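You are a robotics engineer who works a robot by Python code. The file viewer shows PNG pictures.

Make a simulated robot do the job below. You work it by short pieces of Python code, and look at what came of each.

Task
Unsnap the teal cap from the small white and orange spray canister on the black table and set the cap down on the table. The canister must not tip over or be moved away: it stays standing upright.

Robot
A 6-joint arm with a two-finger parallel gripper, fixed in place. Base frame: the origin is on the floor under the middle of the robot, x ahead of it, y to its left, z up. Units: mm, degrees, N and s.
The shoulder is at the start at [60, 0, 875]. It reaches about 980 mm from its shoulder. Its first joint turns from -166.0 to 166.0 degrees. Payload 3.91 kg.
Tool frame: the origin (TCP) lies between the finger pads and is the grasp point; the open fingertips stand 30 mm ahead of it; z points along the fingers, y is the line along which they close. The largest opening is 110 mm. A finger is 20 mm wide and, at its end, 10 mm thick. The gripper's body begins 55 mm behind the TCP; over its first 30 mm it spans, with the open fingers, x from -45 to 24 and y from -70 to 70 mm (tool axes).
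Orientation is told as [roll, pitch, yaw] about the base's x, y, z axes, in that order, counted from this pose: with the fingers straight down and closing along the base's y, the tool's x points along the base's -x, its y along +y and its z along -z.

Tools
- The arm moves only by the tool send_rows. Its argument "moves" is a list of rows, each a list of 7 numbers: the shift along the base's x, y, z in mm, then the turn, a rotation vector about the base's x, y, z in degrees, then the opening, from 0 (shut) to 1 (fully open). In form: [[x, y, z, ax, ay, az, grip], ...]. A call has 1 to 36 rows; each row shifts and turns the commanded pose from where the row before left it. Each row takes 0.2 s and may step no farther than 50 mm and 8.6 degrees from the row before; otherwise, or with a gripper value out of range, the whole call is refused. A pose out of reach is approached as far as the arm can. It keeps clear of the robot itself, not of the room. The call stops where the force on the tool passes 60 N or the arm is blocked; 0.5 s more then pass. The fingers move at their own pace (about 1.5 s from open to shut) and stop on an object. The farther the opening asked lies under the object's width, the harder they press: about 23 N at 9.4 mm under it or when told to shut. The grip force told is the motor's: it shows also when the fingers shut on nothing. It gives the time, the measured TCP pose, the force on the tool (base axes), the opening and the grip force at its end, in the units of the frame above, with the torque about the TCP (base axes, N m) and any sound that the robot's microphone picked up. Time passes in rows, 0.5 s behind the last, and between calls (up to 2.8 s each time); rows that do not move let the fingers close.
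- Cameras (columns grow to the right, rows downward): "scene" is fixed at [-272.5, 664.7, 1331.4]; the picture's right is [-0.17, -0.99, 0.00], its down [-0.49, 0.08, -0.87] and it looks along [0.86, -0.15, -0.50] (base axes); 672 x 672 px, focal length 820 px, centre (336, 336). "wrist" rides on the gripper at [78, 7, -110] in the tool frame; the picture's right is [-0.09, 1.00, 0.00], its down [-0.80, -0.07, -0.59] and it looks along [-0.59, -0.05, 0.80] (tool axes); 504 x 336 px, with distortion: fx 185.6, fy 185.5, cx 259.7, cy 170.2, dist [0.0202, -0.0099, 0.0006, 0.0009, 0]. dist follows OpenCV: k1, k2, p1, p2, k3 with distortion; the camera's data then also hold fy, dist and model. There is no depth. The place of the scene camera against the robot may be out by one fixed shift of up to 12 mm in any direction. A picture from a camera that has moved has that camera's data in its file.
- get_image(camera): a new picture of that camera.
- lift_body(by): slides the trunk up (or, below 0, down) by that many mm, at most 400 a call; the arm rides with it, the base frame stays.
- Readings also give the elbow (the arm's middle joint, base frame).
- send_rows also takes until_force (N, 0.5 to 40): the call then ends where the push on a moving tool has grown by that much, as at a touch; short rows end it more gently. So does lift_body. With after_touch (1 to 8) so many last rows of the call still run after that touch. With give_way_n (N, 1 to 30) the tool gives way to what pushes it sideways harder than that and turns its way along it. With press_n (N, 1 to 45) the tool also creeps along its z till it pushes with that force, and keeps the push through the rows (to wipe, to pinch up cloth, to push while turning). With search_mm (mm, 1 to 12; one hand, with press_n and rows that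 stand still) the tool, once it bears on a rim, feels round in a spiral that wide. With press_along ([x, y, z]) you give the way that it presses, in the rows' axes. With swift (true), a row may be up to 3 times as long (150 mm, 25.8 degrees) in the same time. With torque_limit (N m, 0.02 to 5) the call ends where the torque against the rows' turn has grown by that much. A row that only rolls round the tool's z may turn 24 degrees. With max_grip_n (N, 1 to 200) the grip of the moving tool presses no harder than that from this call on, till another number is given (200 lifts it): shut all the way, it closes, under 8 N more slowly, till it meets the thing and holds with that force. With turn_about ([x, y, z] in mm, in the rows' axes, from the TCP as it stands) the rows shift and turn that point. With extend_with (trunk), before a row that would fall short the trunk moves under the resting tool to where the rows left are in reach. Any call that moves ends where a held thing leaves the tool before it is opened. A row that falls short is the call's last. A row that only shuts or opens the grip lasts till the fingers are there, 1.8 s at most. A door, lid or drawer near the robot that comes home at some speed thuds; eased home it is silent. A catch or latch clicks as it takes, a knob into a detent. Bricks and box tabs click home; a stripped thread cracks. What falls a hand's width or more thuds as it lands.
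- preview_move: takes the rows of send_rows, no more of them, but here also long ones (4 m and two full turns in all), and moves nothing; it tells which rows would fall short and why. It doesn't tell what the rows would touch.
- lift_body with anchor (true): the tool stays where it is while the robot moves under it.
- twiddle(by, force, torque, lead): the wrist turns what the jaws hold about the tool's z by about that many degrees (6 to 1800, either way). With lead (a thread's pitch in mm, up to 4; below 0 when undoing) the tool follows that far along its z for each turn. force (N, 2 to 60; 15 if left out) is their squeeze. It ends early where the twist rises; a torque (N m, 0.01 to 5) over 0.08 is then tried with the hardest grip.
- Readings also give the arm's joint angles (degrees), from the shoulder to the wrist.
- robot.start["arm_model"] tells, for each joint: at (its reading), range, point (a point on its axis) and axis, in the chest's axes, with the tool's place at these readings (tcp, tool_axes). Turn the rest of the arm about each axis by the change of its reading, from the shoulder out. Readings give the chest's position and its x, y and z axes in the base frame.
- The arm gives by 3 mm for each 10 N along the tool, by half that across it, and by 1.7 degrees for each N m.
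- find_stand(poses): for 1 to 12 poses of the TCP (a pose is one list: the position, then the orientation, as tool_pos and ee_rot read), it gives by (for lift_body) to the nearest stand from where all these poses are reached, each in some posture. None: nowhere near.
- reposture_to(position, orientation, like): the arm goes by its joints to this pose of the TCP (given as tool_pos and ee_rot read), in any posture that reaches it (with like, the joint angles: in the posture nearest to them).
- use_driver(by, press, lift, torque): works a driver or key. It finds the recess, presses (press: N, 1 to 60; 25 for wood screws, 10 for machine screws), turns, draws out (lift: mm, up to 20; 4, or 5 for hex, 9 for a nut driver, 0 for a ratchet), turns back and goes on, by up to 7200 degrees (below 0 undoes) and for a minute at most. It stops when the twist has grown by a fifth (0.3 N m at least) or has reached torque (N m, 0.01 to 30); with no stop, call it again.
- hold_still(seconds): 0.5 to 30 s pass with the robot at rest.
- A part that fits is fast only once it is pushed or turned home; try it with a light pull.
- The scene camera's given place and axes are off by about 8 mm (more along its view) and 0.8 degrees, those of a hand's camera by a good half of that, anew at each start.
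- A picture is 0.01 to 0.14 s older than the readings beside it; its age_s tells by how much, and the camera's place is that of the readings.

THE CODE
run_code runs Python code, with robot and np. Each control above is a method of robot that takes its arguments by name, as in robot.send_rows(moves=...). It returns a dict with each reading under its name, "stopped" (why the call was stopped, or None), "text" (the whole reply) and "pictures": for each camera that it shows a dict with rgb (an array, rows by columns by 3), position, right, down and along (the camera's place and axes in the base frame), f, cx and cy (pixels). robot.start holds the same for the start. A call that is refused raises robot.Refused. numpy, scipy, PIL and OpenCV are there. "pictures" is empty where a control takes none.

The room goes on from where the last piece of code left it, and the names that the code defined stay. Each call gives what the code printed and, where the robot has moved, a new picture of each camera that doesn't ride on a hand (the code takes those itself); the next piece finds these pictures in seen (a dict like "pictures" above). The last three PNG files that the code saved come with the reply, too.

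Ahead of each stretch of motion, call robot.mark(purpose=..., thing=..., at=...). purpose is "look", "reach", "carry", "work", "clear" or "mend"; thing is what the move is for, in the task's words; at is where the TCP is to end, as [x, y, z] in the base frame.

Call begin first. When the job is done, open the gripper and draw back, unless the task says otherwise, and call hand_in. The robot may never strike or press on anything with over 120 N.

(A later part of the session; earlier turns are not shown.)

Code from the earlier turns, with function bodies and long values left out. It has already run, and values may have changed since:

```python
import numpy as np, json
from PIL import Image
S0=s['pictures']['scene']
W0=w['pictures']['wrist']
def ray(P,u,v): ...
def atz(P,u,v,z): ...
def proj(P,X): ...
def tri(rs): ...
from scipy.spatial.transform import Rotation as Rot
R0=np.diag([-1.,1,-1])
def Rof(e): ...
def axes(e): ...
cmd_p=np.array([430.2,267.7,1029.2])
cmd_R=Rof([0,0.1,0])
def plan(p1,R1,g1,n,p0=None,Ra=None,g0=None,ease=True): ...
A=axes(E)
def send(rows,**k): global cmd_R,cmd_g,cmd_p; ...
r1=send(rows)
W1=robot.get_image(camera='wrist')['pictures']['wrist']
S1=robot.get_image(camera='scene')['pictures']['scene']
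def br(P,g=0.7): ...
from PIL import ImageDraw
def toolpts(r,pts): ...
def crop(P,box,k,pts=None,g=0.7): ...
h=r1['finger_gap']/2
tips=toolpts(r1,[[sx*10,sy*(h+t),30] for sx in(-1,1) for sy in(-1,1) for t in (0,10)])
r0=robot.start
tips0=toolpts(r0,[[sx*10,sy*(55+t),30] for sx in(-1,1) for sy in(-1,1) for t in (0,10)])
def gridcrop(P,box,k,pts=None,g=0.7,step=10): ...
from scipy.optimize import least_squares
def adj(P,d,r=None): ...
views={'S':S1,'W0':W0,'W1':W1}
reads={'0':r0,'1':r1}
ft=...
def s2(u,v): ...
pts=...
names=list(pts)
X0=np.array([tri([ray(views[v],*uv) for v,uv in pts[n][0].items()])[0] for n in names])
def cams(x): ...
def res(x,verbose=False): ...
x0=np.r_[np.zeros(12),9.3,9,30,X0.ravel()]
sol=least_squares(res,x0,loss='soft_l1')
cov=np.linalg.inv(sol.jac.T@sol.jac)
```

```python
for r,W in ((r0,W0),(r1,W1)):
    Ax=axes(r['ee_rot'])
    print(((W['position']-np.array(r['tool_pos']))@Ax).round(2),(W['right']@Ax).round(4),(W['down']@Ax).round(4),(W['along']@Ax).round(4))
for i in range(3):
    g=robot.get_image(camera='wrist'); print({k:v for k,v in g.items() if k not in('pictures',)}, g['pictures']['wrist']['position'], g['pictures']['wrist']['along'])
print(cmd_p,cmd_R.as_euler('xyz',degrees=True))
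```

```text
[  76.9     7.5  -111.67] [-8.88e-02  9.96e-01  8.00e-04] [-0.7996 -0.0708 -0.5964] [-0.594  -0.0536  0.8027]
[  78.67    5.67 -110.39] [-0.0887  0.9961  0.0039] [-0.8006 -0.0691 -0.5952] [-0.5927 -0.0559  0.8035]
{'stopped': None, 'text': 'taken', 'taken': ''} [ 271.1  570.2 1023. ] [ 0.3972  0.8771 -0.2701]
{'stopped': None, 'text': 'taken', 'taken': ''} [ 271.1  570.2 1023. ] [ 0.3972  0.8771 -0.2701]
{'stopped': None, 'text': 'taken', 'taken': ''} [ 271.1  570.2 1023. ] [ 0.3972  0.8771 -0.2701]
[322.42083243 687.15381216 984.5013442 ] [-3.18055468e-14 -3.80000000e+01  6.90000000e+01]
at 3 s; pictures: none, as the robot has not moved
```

```python
Mc=np.stack([[-0.0888,0.996,0.002],[-0.800,-0.070,-0.596],[-0.5933,-0.0547,0.8031]],1); U,_,Vt=np.linalg.svd(Mc); Mc=U@Vt
def rd(W,gap):
    M=np.stack([W['right'],W['down'],W['along']],1); U,_,Vt=np.linalg.svd(M); M=U@Vt
    Ax=M@Mc.T
    return {'tool_pos':W['position']-Ax@np.array([77.8,6.7,-110.5]),'ee_rot':Rot.from_matrix(Ax@R0).as_euler('xyz',degrees=True),'finger_gap':gap}
reads={'0':rd(W0,110),'1':rd(W1,66.1)}; print(reads)
pts['corner'][0].pop('W0',None)
sol=least_squares(res,sol.x,loss='soft_l1'); res(sol.x,True); print(sol.x[:15].round(2))
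C=cams(sol.x); T=sol.x[-3:]; zt=sol.x[-4]
def circ(c,z,r,n=24): 
    a=np.linspace(0,2*np.pi,n,endpoint=False); return np.stack([c[0]+r*np.cos(a),c[1]+r*np.sin(a),np.full(n,z)],1)
mod=np.vstack([circ(T,T[2],14.3),circ(T,T[2]-40,14.3),circ(T,zt,22.5),circ(T,T[2]-55,22.5)])
gridcrop(C['S'],(85,395,185,580),6,mod).save('a.png'); gridcrop(C['W1'],(230,10,310,150),8,mod).save('b.png')
```

```text
{'0': {'tool_pos': array([ 431.19023533,  268.63655674, 1030.4146097 ]), 'ee_rot': array([0.07044673, 0.05692058, 0.00050808]), 'finger_gap': 110}, '1': {'tool_pos': array([323.89050012, 688.345648  , 983.46838029]), 'ee_rot': array([  0.10182637, -37.84682633,  68.80449435]), 'finger_gap': 66.1}}
W0 0 1 -1 [-0.3  0.2]
W0 0 -1 -1 [0.1 0. ]
W0 0 1 1 [ 0.3 -0.3]
W0 0 -1 1 [ 0.  -0.3]
W1 1 1 -1 [ 0.2 -0.1]
W1 1 -1 -1 [0.7 0.1]
W1 1 1 1 [-0.7  0.2]
W1 1 -1 1 [-0.6  0.4]
S 0 -1 1 [0.2 0. ]
S 0 1 1 [ 0.4 -0.2]
S 0 1 1 [ 0.3 -0.7]
S 0 -1 -1 [-1.3  0.2]
S 1 -1 1 [0.1 1.3]
S 1 1 1 [ 0.  -0.1]
t1 S [-0.1  0.1] [8.569e+02 1.486e+02 2.000e-01]
t1 W0 [-0.3  0.4] [8.569e+02 1.486e+02 2.000e-01]
t2 S [ 0. -0.] [ 8.552e+02  7.515e+02 -1.000e-01]
t2 W0 [ 0.1 -0.1] [ 8.552e+02  7.515e+02 -1.000e-01]
t3 S [-0.  0.] [1.4348e+03 7.5170e+02 1.0000e-01]
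t3 W0 [-0.1  0. ] [1.4348e+03 7.5170e+02 1.0000e-01]
t4 S [0.2 0.2] [1436.2  148.4    0. ]
t4 W0 [1.1 0.9] [1436.2  148.4    0. ]
h1 S [ 0.  -0.1] [1288.8 1037.7  764.1]
h1 W1 [ 0.1 -0.2] [1288.8 1037.7  764.1]
h2 S [-0.  0.] [1156.3 1036.   766.6]
h2 W1 [-0.   0.1] [1156.3 1036.   766.6]
h3 S [-0.   0.1] [1289.5 1037.1  581.4]
h3 W1 [-0.1  0.2] [1289.5 1037.1  581.4]
h4 S [-0.   0.1] [1152.2 1034.2  586.2]
h4 W1 [-0.1  0.2] [1152.2 1034.2  586.2]
h5 S [-0. -0.] [1281.2 1034.9  389. ]
h5 W1 [ 0. -0.] [1281.2 1034.9  389. ]
h6 S [-0.  -0.1] [1149.1 1032.9  391.6]
h6 W1 [ 0.1 -0.4] [1149.1 1032.9  391.6]
h7 S [-0.  -0.1] [1277.2 1032.4  181. ]
h7 W1 [ 0.1 -0.3] [1277.2 1032.4  181. ]
corner S [-0.3 -0.3] [445.3 730.1 751.3]
corner W1 [ 0.1 -0.6] [445.3 730.1 751.3]
captop S [0.  0.1] [340.  767.6 912.2]
captop W1 [-0.   0.1] [340.  767.6 912.2]
[ 3.56  1.83 -3.63  0.19 -0.92 -0.17 -3.47 -4.34 -1.06  0.11  0.24  0.51
  9.19  9.31 30.01]
at 3 s; pictures: a.png, b.png
```

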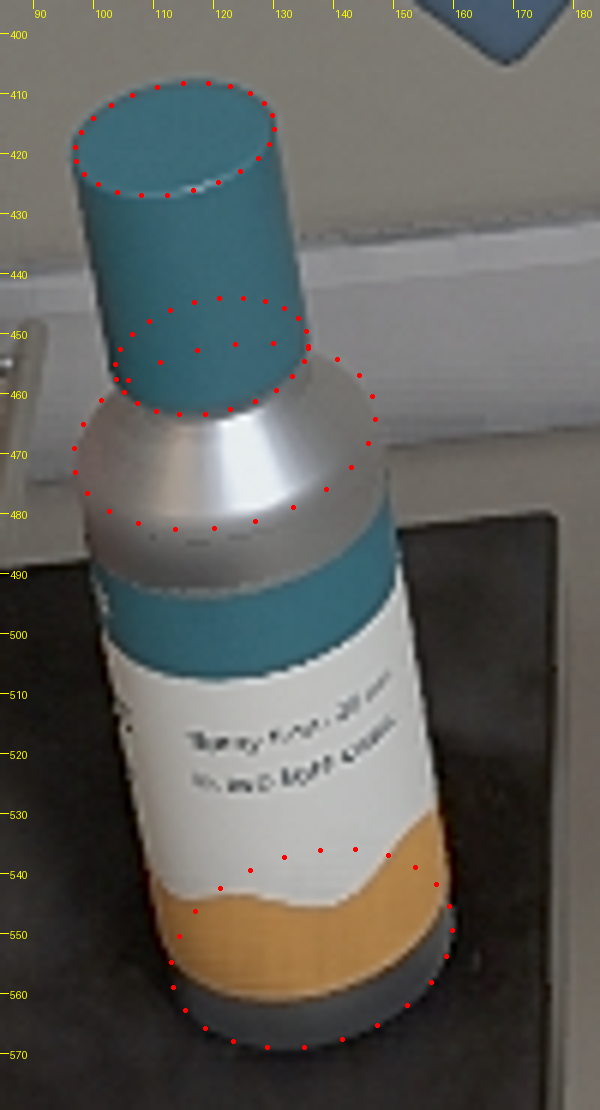

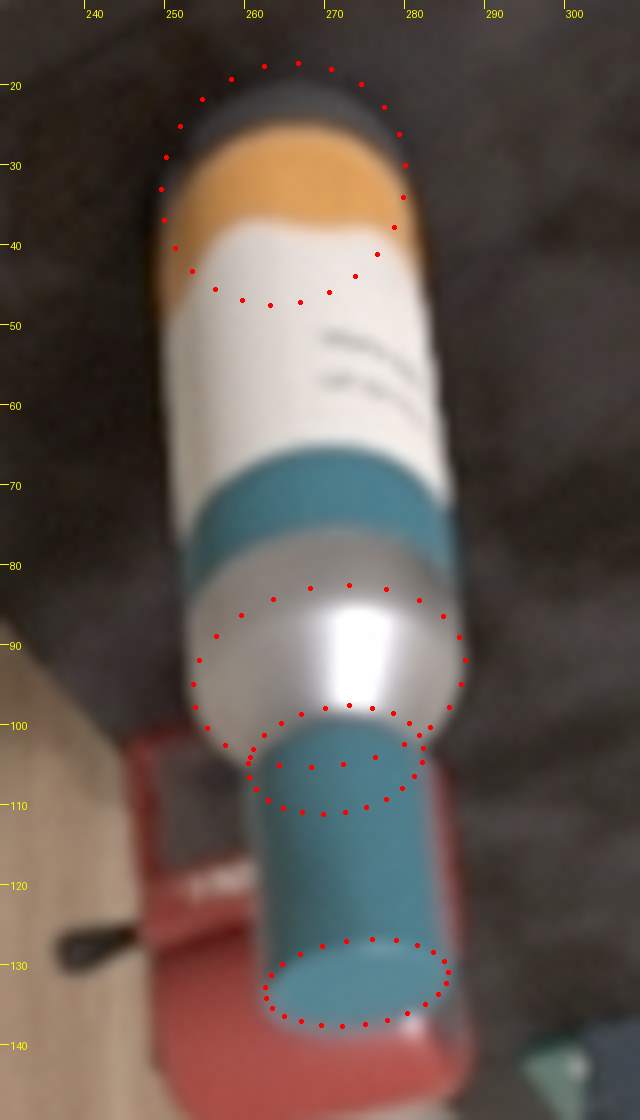

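```python
capc=np.array([340.2,768.2,895.])
G=capc-15*A[:,2]
d=G-reads['1']['tool_pos']
robot.mark(purpose='reach',thing='teal cap',at=[float(x) for x in G])
r2=send(plan(cmd_p+d,cmd_R,0.44,6))
def snap():
    return robot.get_image(camera='wrist')['pictures']['wrist'],robot.get_image(camera='scene')['pictures']['scene']
W2,S2=snap(); dS=sol.x[:6]; dW=sol.x[6:12]
q2=rd(W2,r2['finger_gap']); print(q2,G)
tp=toolpts(q2,[[sx*9.2,sy*(q2['finger_gap']/2),30] for sx in(-1,1) for sy in(-1,1)])
gridcrop(adj(W2,dW),(190,0,340,220),5,np.vstack([mod,tp])).save('a.png'); gridcrop(adj(S2,dS),(70,360,220,580),5,np.vstack([mod,tp])).save('b.png')
```

```text
t: 5.3
tool_pos: [335.1, 761.2, 905.9]
ee_rot: [-0.3, -38.1, 69.0]
force: [-0.2, -0.8, 1.0]
wrist_torque: [0.0, 0.01, -0.03]
finger_gap: 47.9
grip_force: 0.2
joint angles: [-70.4, 46.1, 0.0, 58.6, -1.9, 37.1, 2.6]
elbow: [164.5, 295.5, 1128.6]
joints allow a turn about the tool's z of: [170.0, -170.0]
trunk travel left (down, up): [-300.0, 310.0]
chest position: [1.3, 0.2, 874.5]
chest axes: [[1.0, 0.0, -0.0001], [0.0, 1.0, -0.0001], [0.0001, 0.0001, 1.0]]
{'tool_pos': array([333.88964942, 761.50322195, 906.14551709]), 'ee_rot': array([ -0.18887872, -38.17906575,  69.09417246]), 'finger_gap': 47.9} [336.89049989 759.57845746 906.8201613 ]
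at 5 s; pictures: scene, a.png, b.png
```

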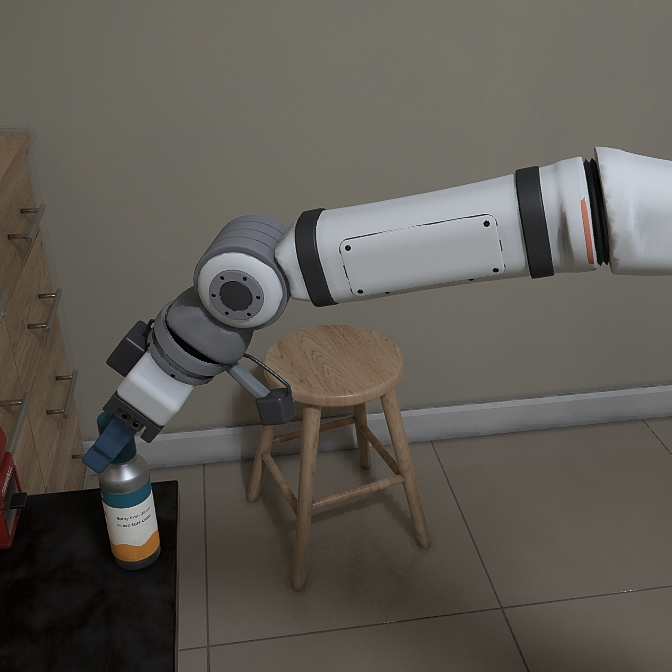

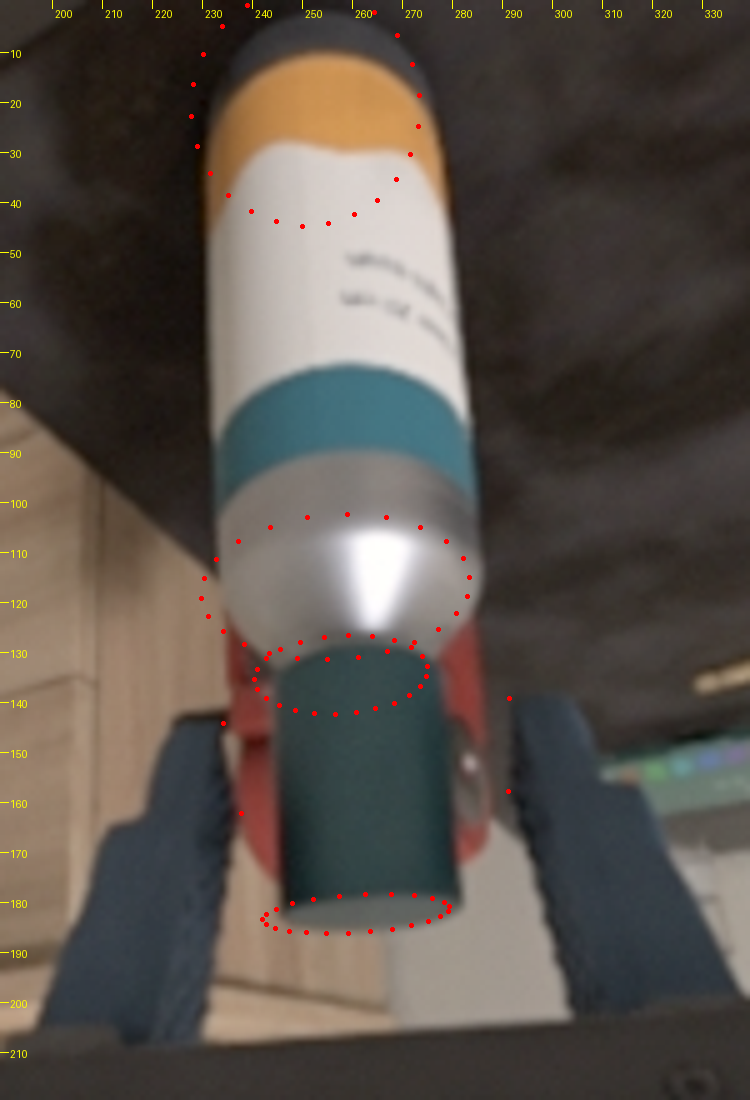

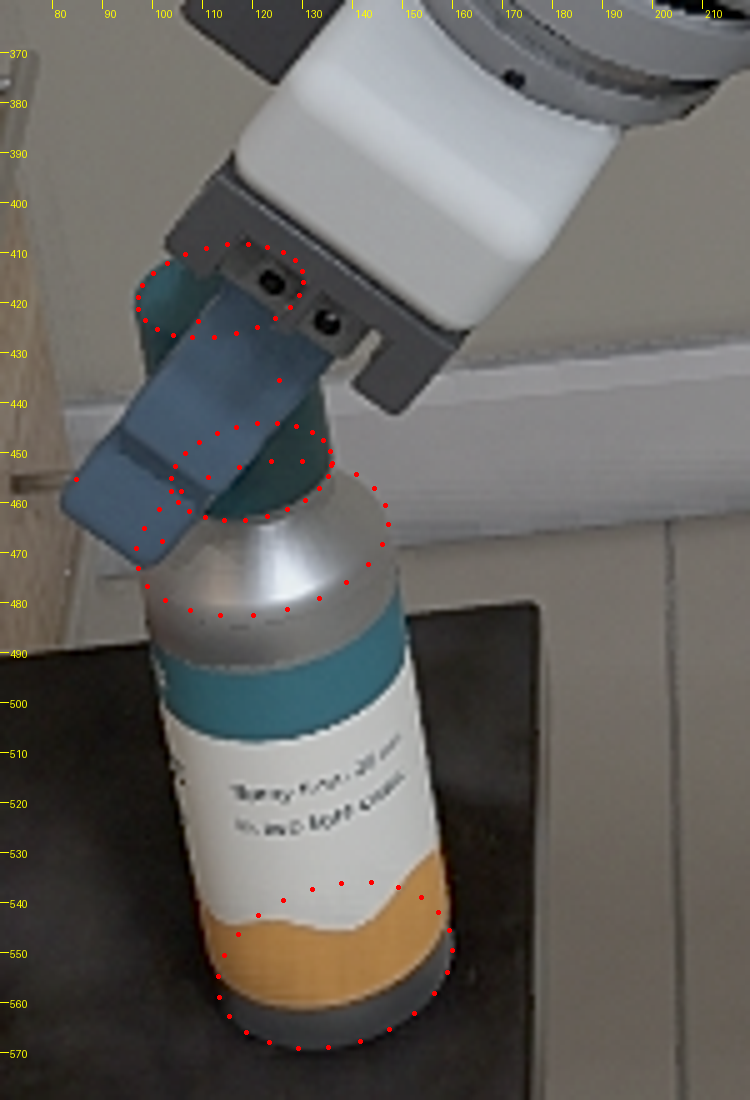

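```python
Wc=adj(W2,dW); A2=axes(q2['ee_rot'])
def intool(u,v,depth_pt):
    o,dv=ray(Wc,u,v); t=(depth_pt-o)@Wc['along']/(dv@Wc['along']); return (o+t*dv-q2['tool_pos'])@A2
for (u,v),X in (((263.8,182),[340,768,912]),((260.8,135),[340,768,872]),((259.7,116),[340,768,857]),((254,24),[340,768,752])):
    print(intool(u,v,np.array(X,float)).round(1))
for (u,v),X in zip(((234.4,142.5),(292.3,139),(237,161),(291.5,157.5)),toolpts(q2,[[9,-24,30],[9,24,30],[-9,-24,30],[-9,24,30]])):
    print('tip',intool(u,v,X).round(1))
gridcrop(W2,(215,115,315,200),10,None,g=0.5).save('a.png')
```

```text
[-10.   -1.2   0.7]
[14.5 -0.9 32. ]
[25.7 -0.7 45.2]
[ 89.1   0.  126.7]
tip [ 10.3 -23.6  31. ]
tip [ 9.2 24.8 30.2]
tip [ -8.2 -24.5  30.6]
tip [-8.9 24.3 30.1]
at 5 s; pictures: a.png
```

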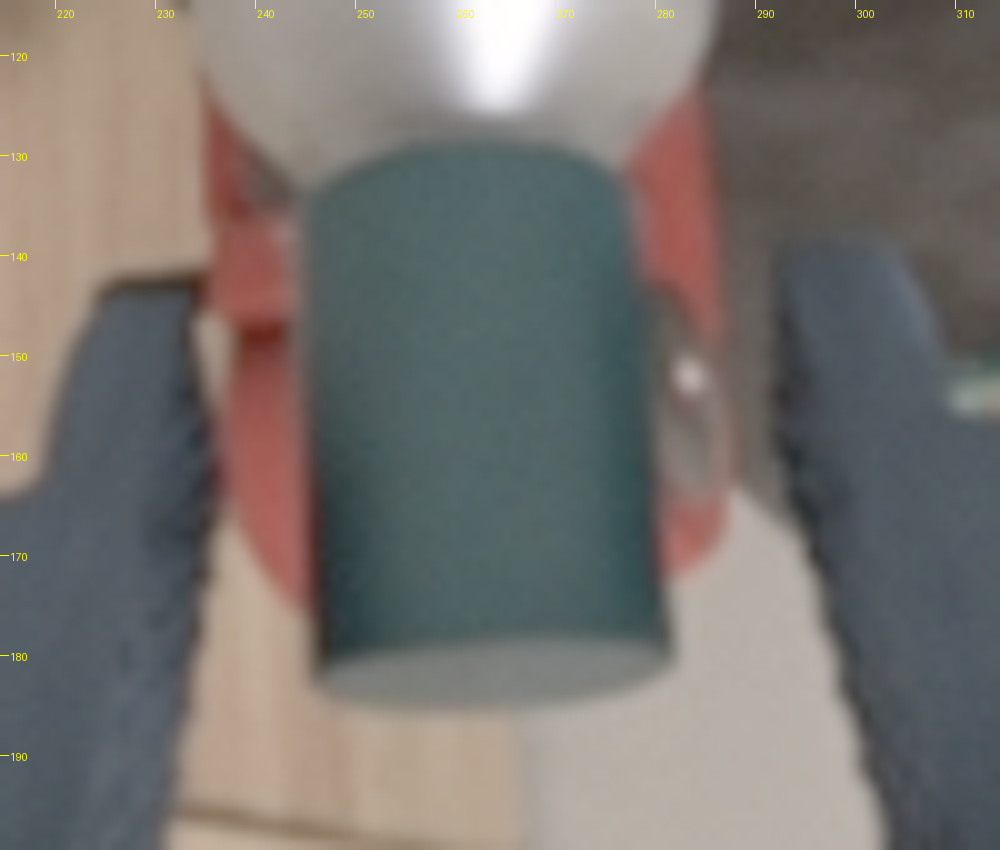

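```python
dy=-1.2*A[:,1]
robot.mark(purpose='reach',thing='teal cap',at=[float(x) for x in np.array(r2['tool_pos'])+dy])
r3=send([[*dy,0,0,0,0.36],[0,0,0,0,0,0,0.0],[0,0,0,0,0,0,0.0],[0,0,0,0,0,0,0.0],[0,0,0,0,0,0,0.0]])
W3,S3=snap()
gridcrop(W3,(190,0,340,220),5).save('a.png'); gridcrop(adj(S3,dS),(70,360,220,580),5,mod).save('b.png')
```

```text
t: 6.6
tool_pos: [337.6, 759.5, 908.0]
ee_rot: [0.0, -38.4, 68.9]
force: [-0.4, 0.8, 2.6]
mean force: [-0.28, 0.95, 2.51]
wrist_torque: [0.13, 0.03, 0.01]
finger_gap: 29.3
grip_force: 23.0
joint angles: [-70.2, 45.9, 0.0, 58.8, -1.5, 36.9, 2.2]
elbow: [164.9, 294.7, 1124.7]
joints allow a turn about the tool's z of: [170.0, -170.0]
trunk travel left (down, up): [-300.0, 310.0]
chest position: [1.3, 0.1, 874.6]
chest axes: [[1.0, 0.0, 0.0001], [0.0, 1.0, 0.0], [-0.0001, 0.0, 1.0]]
at 7 s; pictures: scene, a.png, b.png
```

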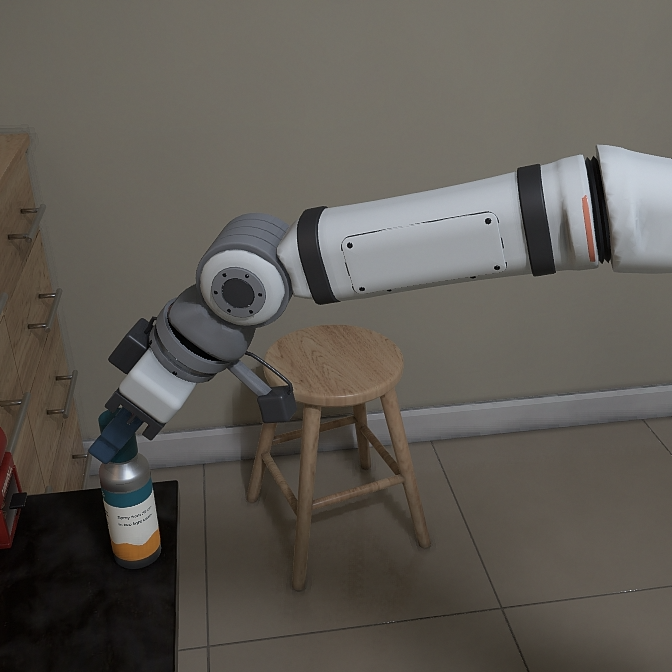

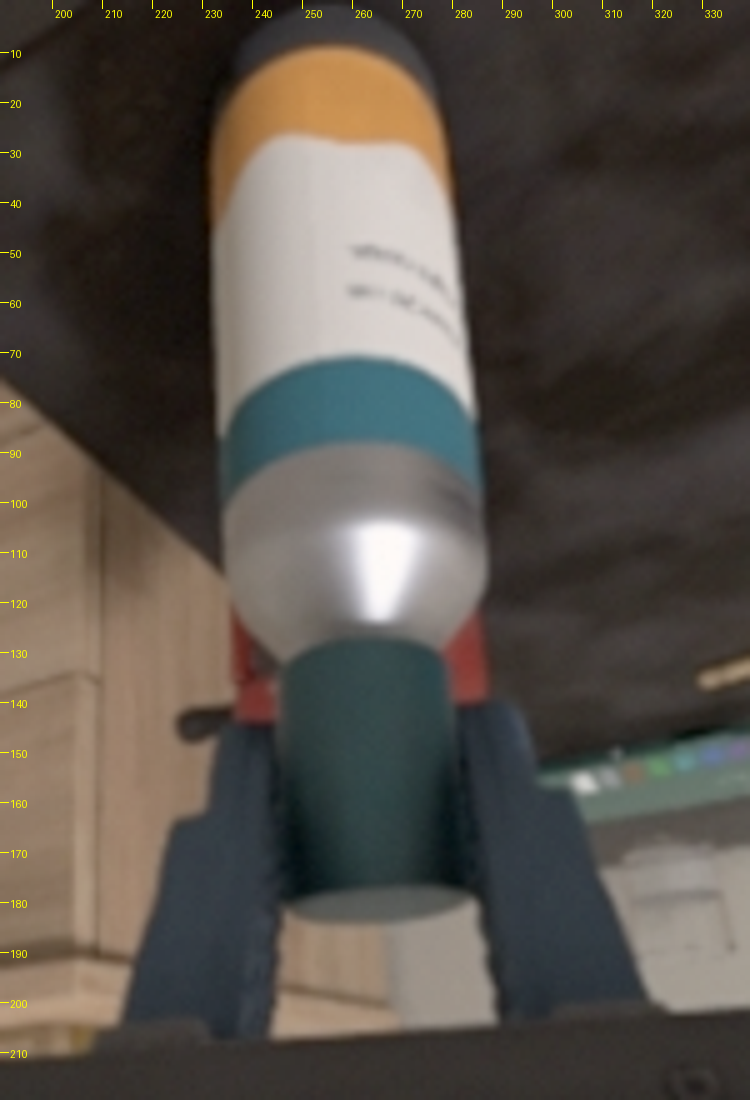

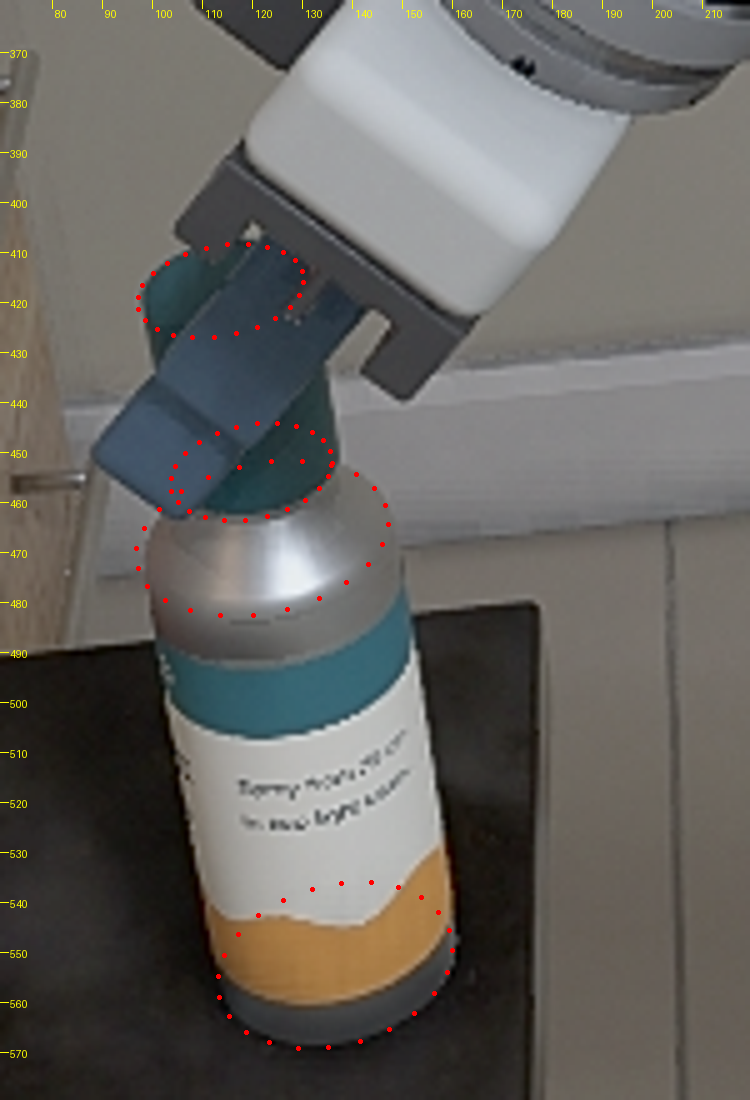

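```python
robot.mark(purpose='work',thing='teal cap',at=[337.0,760.0,914.0])
r4=send([[0,0,1.5,0,0,0,0]]*4+[[0,0,0,0,0,0,0]]*3)
W4,S4=snap()
gridcrop(W4,(190,0,340,220),5).save('a.png'); gridcrop(adj(S4,dS),(70,360,220,580),5,mod).save('b.png')
```

```text
t: 8.1
tool_pos: [337.6, 760.6, 912.5]
ee_rot: [-0.4, -38.2, 69.1]
force: [0.0, 0.0, -2.1]
mean force: [-0.06, -0.29, -1.72]
wrist_torque: [0.0, 0.03, 0.02]
finger_gap: 29.3
grip_force: 22.7
joint angles: [-70.2, 45.9, 0.0, 58.1, -1.7, 37.9, 2.2]
elbow: [164.9, 294.7, 1124.7]
joints allow a turn about the tool's z of: [170.0, -170.0]
trunk travel left (down, up): [-300.0, 310.0]
chest position: [1.4, 0.3, 874.5]
chest axes: [[1.0, 0.0, -0.0001], [0.0, 1.0, -0.0003], [0.0001, 0.0003, 1.0]]
at 8 s; pictures: scene, a.png, b.png
```

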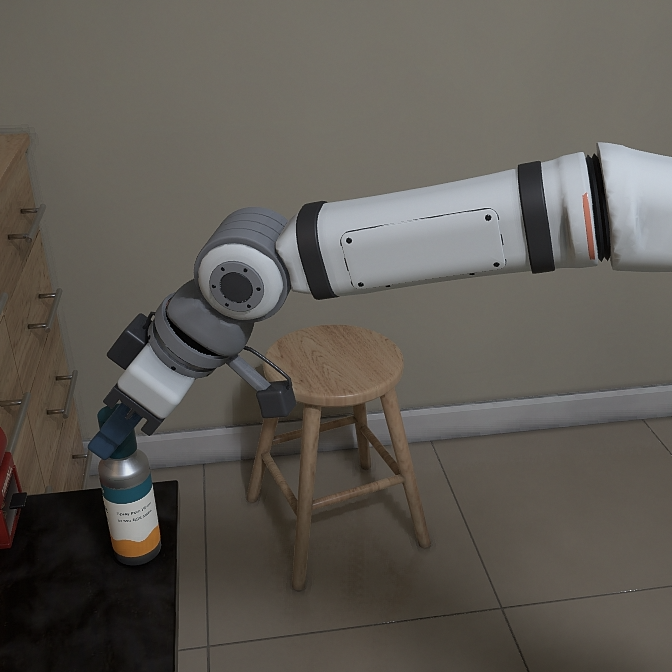

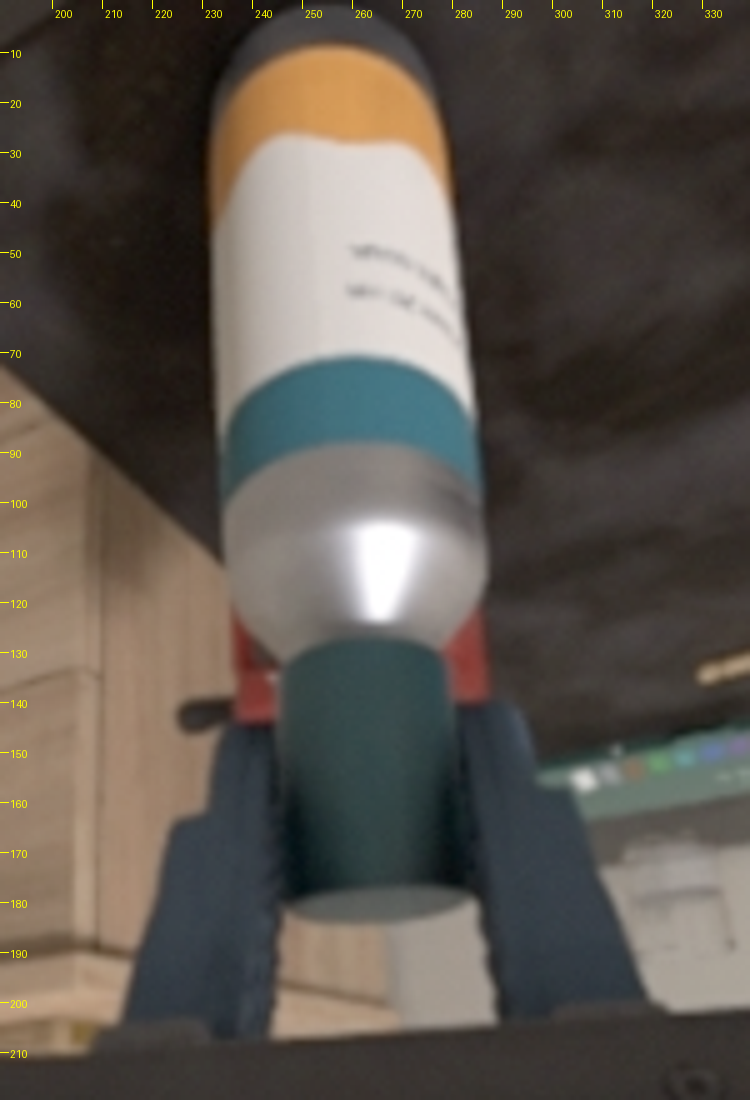

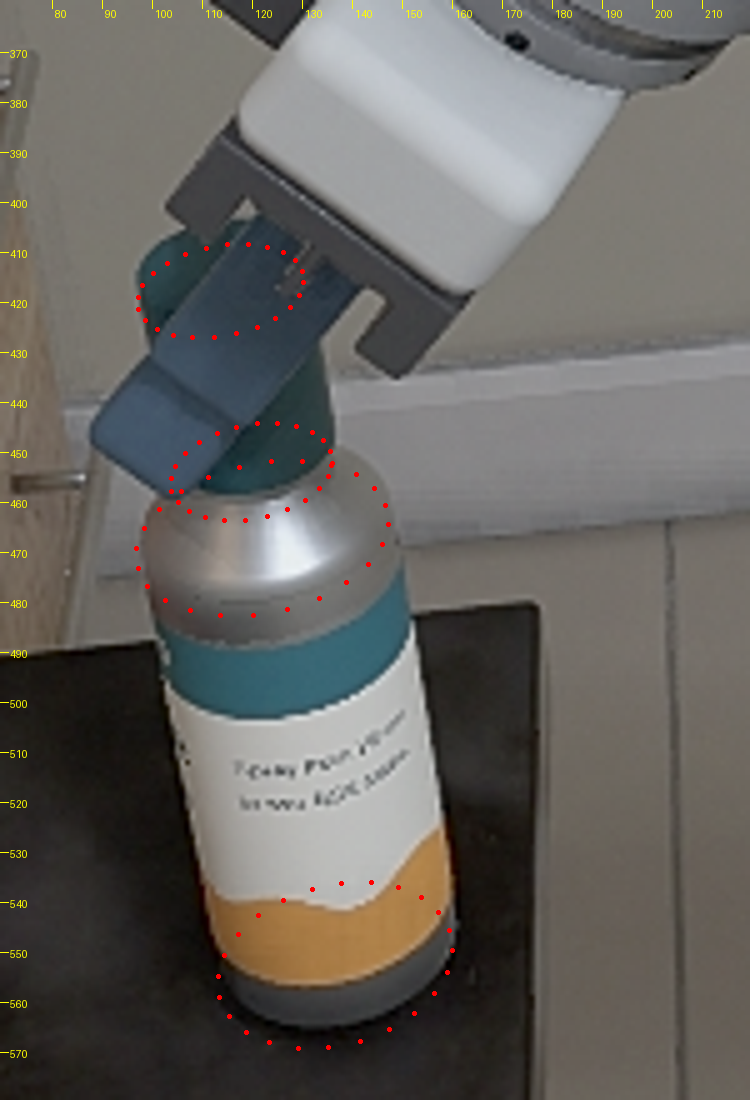

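```python
a_h=np.array([np.cos(np.radians(69)),np.sin(np.radians(69)),0])
piv=A@np.array([14.5,0,32.])
robot.mark(purpose='work',thing='teal cap',at=[340.0,759.0,906.5])
r5=send([[0,0,-2.5,0,0,0,0],[0,0,-2.5,0,0,0,0],[0,0,-1.5,0,0,0,0]]+[[0,0,0,*(a_h*1.0),0]]*4+[[0,0,0,0,0,0,0]]*2,turn_about=[float(x) for x in piv])
W5,S5=snap()
gridcrop(W5,(190,0,340,220),5).save('a.png'); gridcrop(adj(S5,dS),(70,360,220,580),5,mod).save('b.png')
```

```text
t: 10.0
tool_pos: [339.6, 756.9, 907.4]
ee_rot: [5.1, -37.8, 65.7]
force: [-0.5, 0.0, 0.4]
mean force: [0.18, 0.39, 1.13]
wrist_torque: [-0.01, -0.01, -0.01]
finger_gap: 29.3
grip_force: 23.1
joint angles: [-69.0, 45.9, 0.0, 58.7, 5.1, 37.4, -1.4]
elbow: [172.5, 293.3, 1125.6]
joints allow a turn about the tool's z of: [170.0, -170.0]
trunk travel left (down, up): [-300.0, 310.0]
chest position: [1.3, 0.1, 874.5]
chest axes: [[1.0, 0.0, 0.0], [0.0, 1.0, 0.0], [0.0, 0.0, 1.0]]
heard: pop
at 10 s; pictures: scene, a.png, b.png
```

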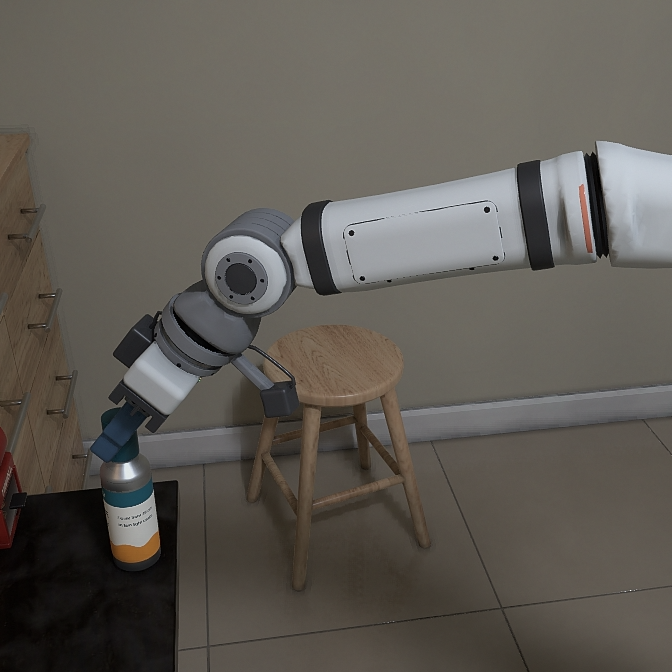

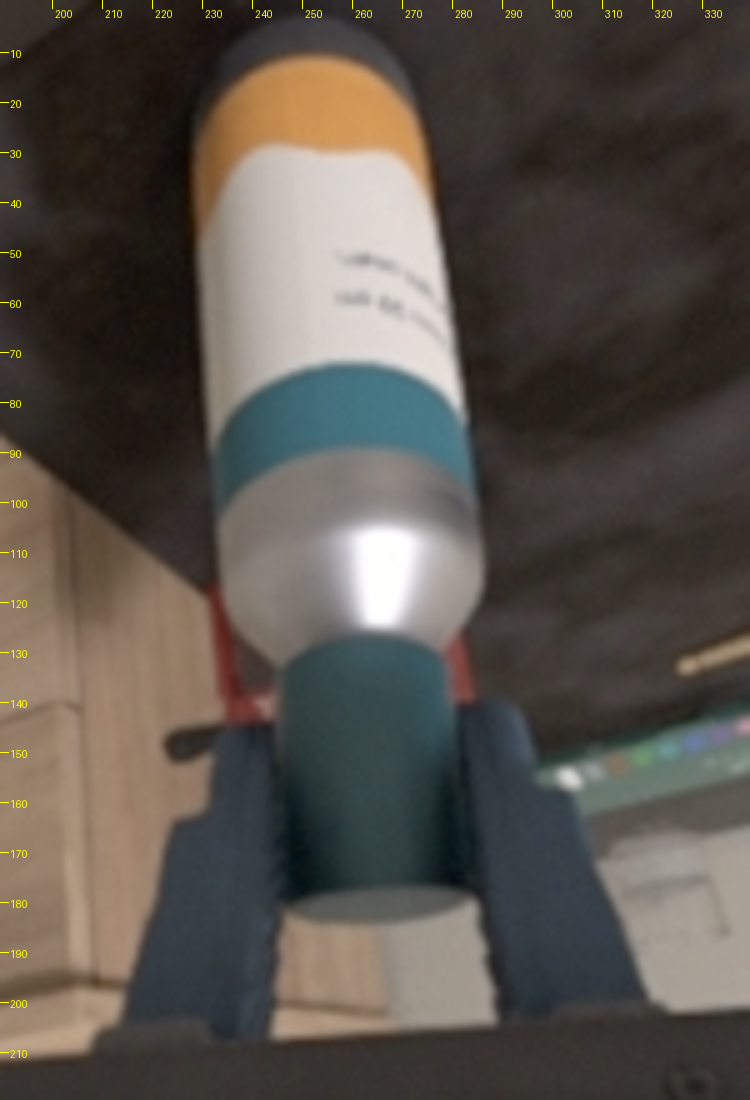

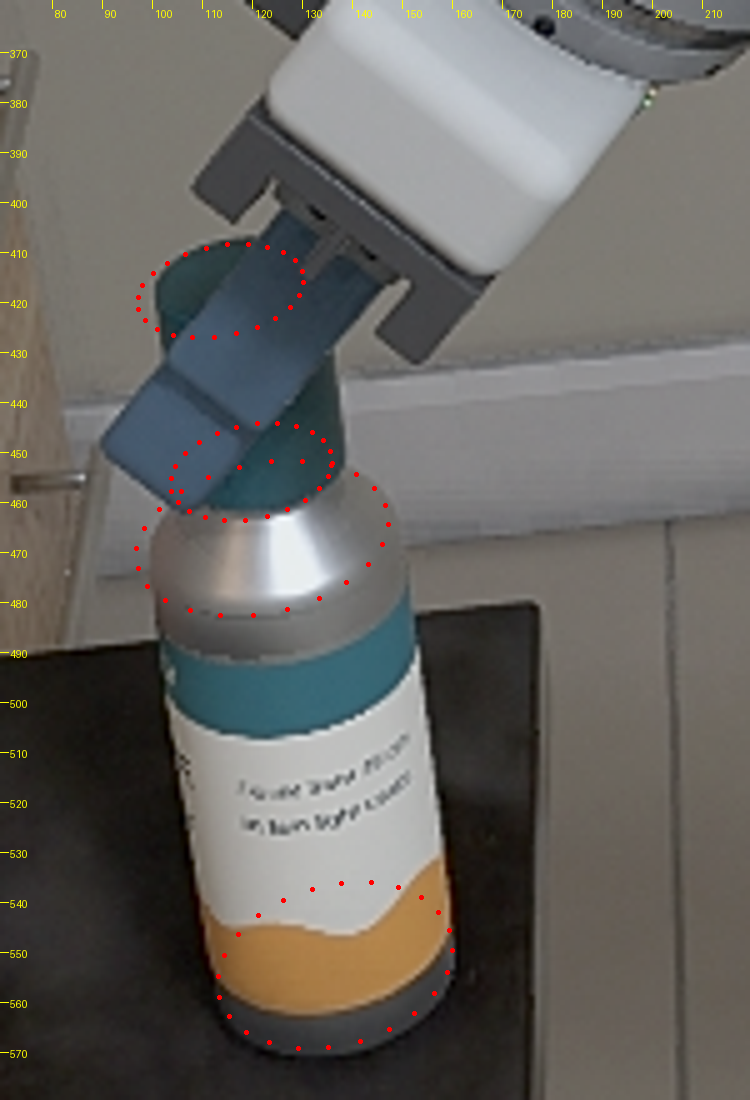

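```python
robot.mark(purpose='work',thing='teal cap',at=[337.5,759.5,955.0])
piv=axes(r5['ee_rot'])@np.array([14.5,0,32.])
r6=send([[0,0,1.5,0,0,0,0],[0,0,2.5,*(-a_h*1),0],[0,0,3,*(-a_h*1.5),0],[0,0,4,*(-a_h*1.5),0],[0,0,6,0,0,0,0],[0,0,8,0,0,0,0],[0,0,10,0,0,0,0],[0,0,8,0,0,0,0],[0,0,5,0,0,0,0]],turn_about=[float(x) for x in piv])
W6,S6=snap()
br(W6).resize((1512,1008),Image.LANCZOS).save('a.png'); gridcrop(adj(S6,dS),(60,330,220,580),5,mod).save('b.png')
```

```text
t: 12.1
tool_pos: [337.1, 758.5, 955.2]
ee_rot: [0.0, -38.1, 68.9]
force: [0.3, 0.6, -0.1]
wrist_torque: [0.02, -0.02, 0.0]
finger_gap: 29.3
grip_force: 22.8
joint angles: [-70.2, 44.9, 0.0, 53.2, -1.2, 43.8, 1.9]
elbow: [163.8, 293.6, 1130.7]
joints allow a turn about the tool's z of: [170.0, -170.0]
trunk travel left (down, up): [-300.0, 310.0]
chest position: [1.3, 0.2, 874.6]
chest axes: [[1.0, 0.0, 0.0], [0.0, 1.0, -0.0001], [0.0, 0.0001, 1.0]]
at 12 s; pictures: scene, a.png, b.png
```

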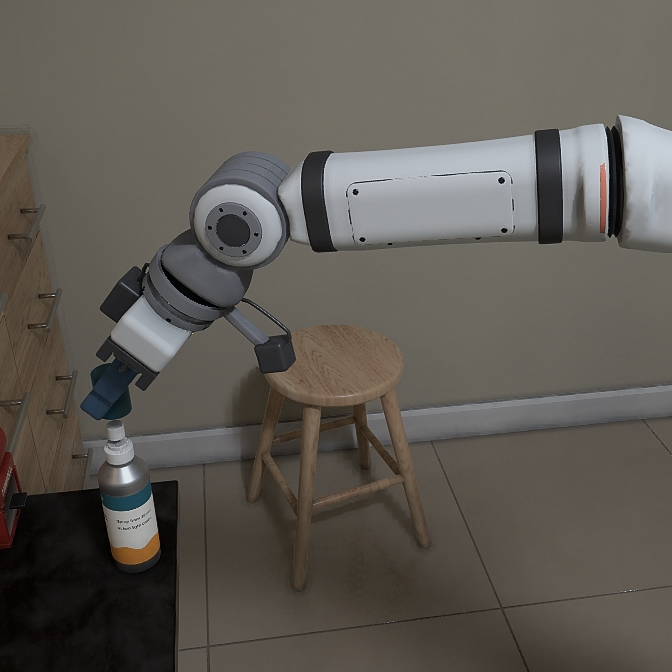

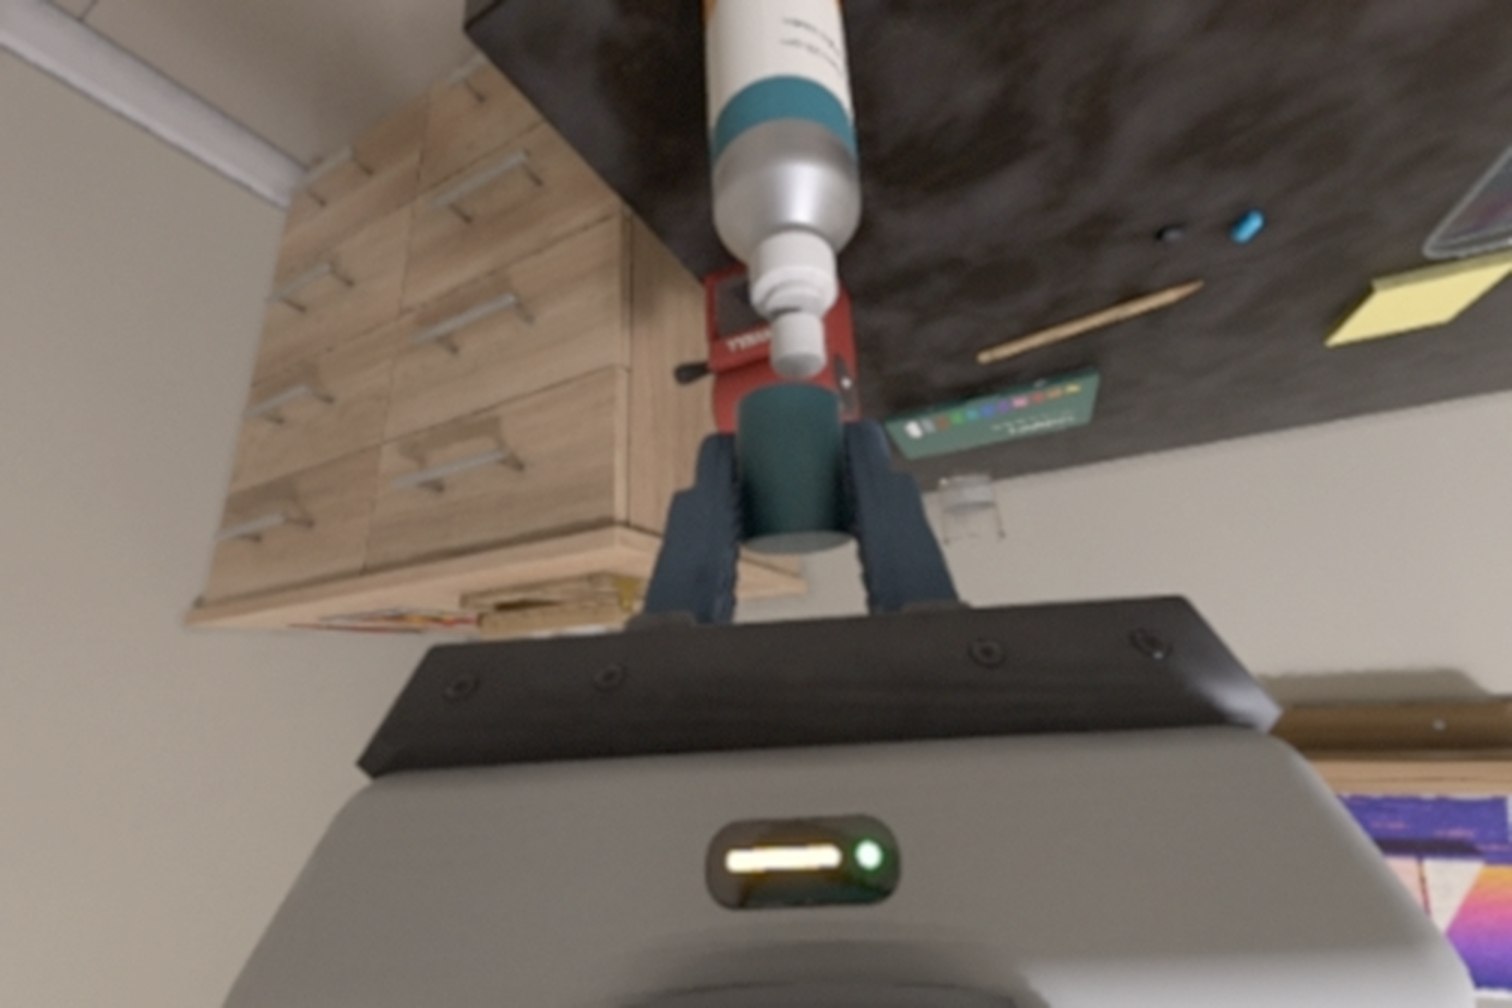

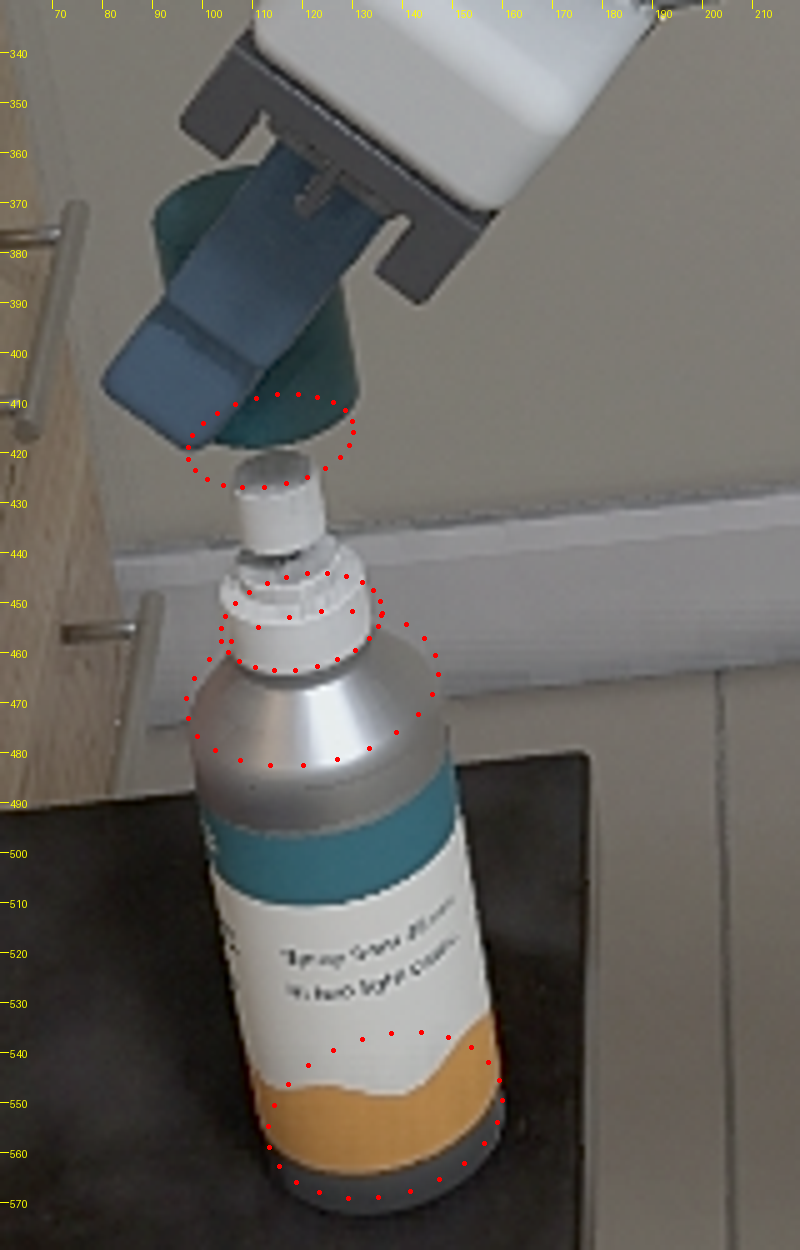

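```python
W1c=adj(W1,dW)
for n,uv in dict(pencil1=(323,123),pencil2=(384,104),dark=(373,90),blue=(395,88),tray=(447,92),tray2=(480,40)).items(): print(n,atz(W1c,*uv,752).round())
spot=np.array([222,783,752.]); print(proj(adj(S6,dS),spot),proj(W1c,spot))
here=np.array([337.3,759.2,955.0]); Ef=[0,-38,74]; Af=axes(Ef)
end=spot+[0,0,8]-Af@np.array([14.5,0,32.]); D=end-here; print(end,D)
from scipy.interpolate import PchipInterpolator as PI
n=12; t=np.linspace(0,1,n+1)
sl=PI([0,.1,.3,.5,.65,1],[0,.1,.55,.93,1,1])(t); sz=PI([0,.25,.4,.6,.8,.92,1],[0,0,.1,.45,.83,.96,1])(t)
rows=[[D[0]*(sl[i+1]-sl[i]),D[1]*(sl[i+1]-sl[i]),D[2]*(sz[i+1]-sz[i]),0,0,5*(sl[i+1]-sl[i]),0] for i in range(n)]
print(np.c_[np.cumsum(np.array(rows)[:,:3],0),np.linalg.norm(np.array(rows)[:,:3],axis=1)].round())
print(robot.preview_move(moves=[[float(x) for x in w] for w in rows]+[[0,0,-15,0,0,0,0]])['text'])
crop(W1c,(150,0,504,170),4,circ(spot,752,30)).save('a.png')
```

```text
pencil1 [ 296. 1090.  752.]
pencil2 [ 148. 1074.  752.]
dark [179. 997. 752.]
blue [ 136. 1015.  752.]
tray [  19. 1097.  752.]
tray2 [ 29. 943. 752.]
[[110.3179318  652.40338251]] [[353.29195103   2.20371034]]
[219.71909777 775.04554862 794.14343551] [-117.58090223   15.84554862 -160.85656449]
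[[  -9.    1.   -0.    9.]
 [ -27.    4.   -0.   17.]
 [ -51.    7.   -0.   25.]
 [ -73.   10.   -6.   23.]
 [ -95.   13.  -19.   25.]
 [-109.   15.  -41.   26.]
 [-116.   16.  -67.   27.]
 [-118.   16.  -94.   26.]
 [-118.   16. -121.   27.]
 [-118.   16. -141.   20.]
 [-118.   16. -154.   14.]
 [-118.   16. -161.    7.]]
every row is in reach
at 12 s; pictures: scene, a.png
```

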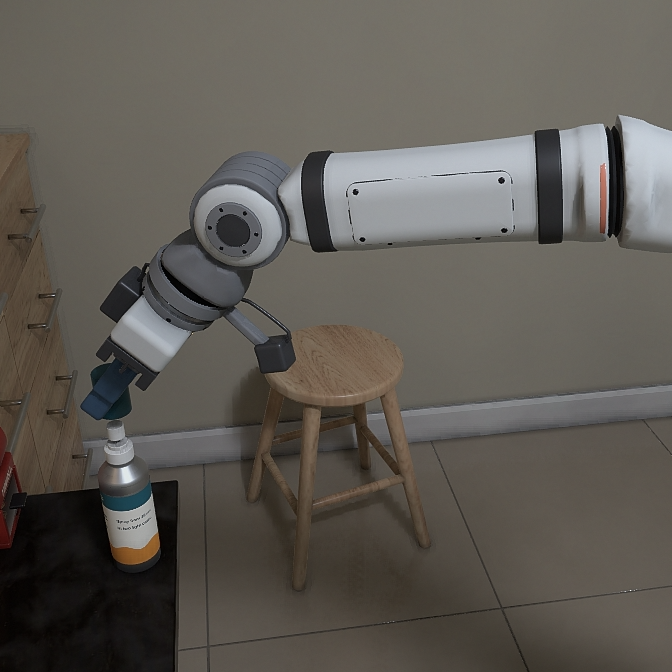

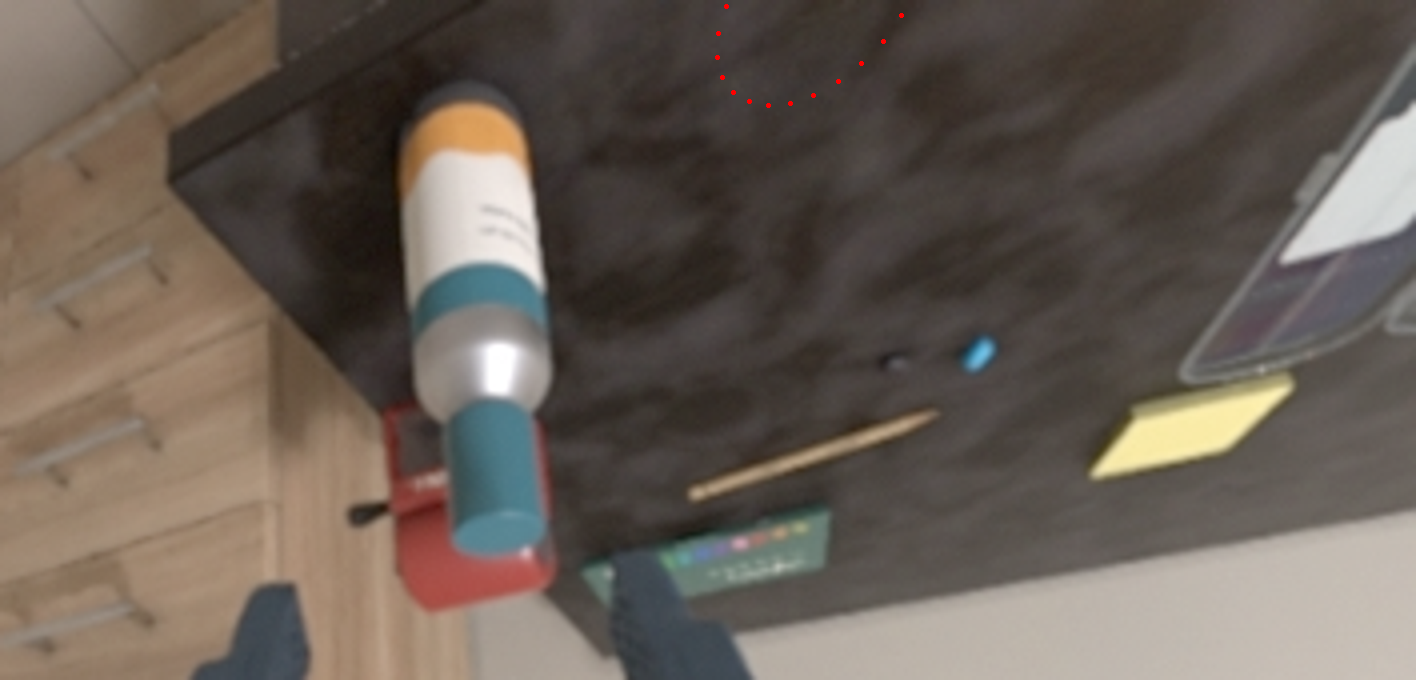

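```python
robot.mark(purpose='carry',thing='teal cap',at=[float(end[0]),float(end[1]),float(end[2]-8)])
r7=send(rows)
if r7['stopped'] is None:
    r8=send([[0,0,-2,0,0,0,0]]*2+[[0,0,-1.2,0,0,0,0]]*9,until_force=2.0)
W8,S8=snap()
br(W8).resize((1512,1008),Image.LANCZOS).save('a.png'); gridcrop(adj(S8,dS),(30,400,270,672),4,circ(spot,752,14.5)).save('b.png')
```

```text
t: 14.9
tool_pos: [220.0, 775.7, 793.5]
ee_rot: [0.4, -38.2, 74.0]
force: [-1.1, 0.5, 0.1]
wrist_torque: [0.0, -0.02, 0.02]
finger_gap: 29.3
grip_force: 22.6
joint angles: [-79.2, 48.8, 0.0, 71.5, -7.8, 21.7, 11.4]
elbow: [121.2, 320.3, 1113.6]
joints allow a turn about the tool's z of: [160.0, -180.0]
trunk travel left (down, up): [-300.0, 310.0]
chest position: [1.3, 0.2, 874.6]
chest axes: [[1.0, 0.0, -0.0001], [0.0, 1.0, -0.0001], [0.0001, 0.0001, 1.0]]
t: 17.2
tool_pos: [218.2, 774.6, 784.2]
ee_rot: [0.4, -38.2, 74.0]
force: [-1.0, 0.1, 0.2]
wrist_torque: [0.01, -0.05, 0.03]
finger_gap: 29.3
grip_force: 23.3
joint angles: [-79.2, 49.6, 0.0, 71.8, -8.3, 20.7, 11.8]
elbow: [124.3, 324.2, 1108.0]
joints allow a turn about the tool's z of: [160.0, -180.0]
trunk travel left (down, up): [-300.0, 310.0]
chest position: [1.3, 0.2, 874.5]
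chest axes: [[1.0, 0.0, 0.0], [0.0, 1.0, 0.0], [0.0, 0.0, 1.0]]
stopped in row 9: the force on the tool changed by as much as was asked; the commanded pose now lies on the row's line, as far along as the tool got
at 17 s; pictures: scene, a.png, b.png
```

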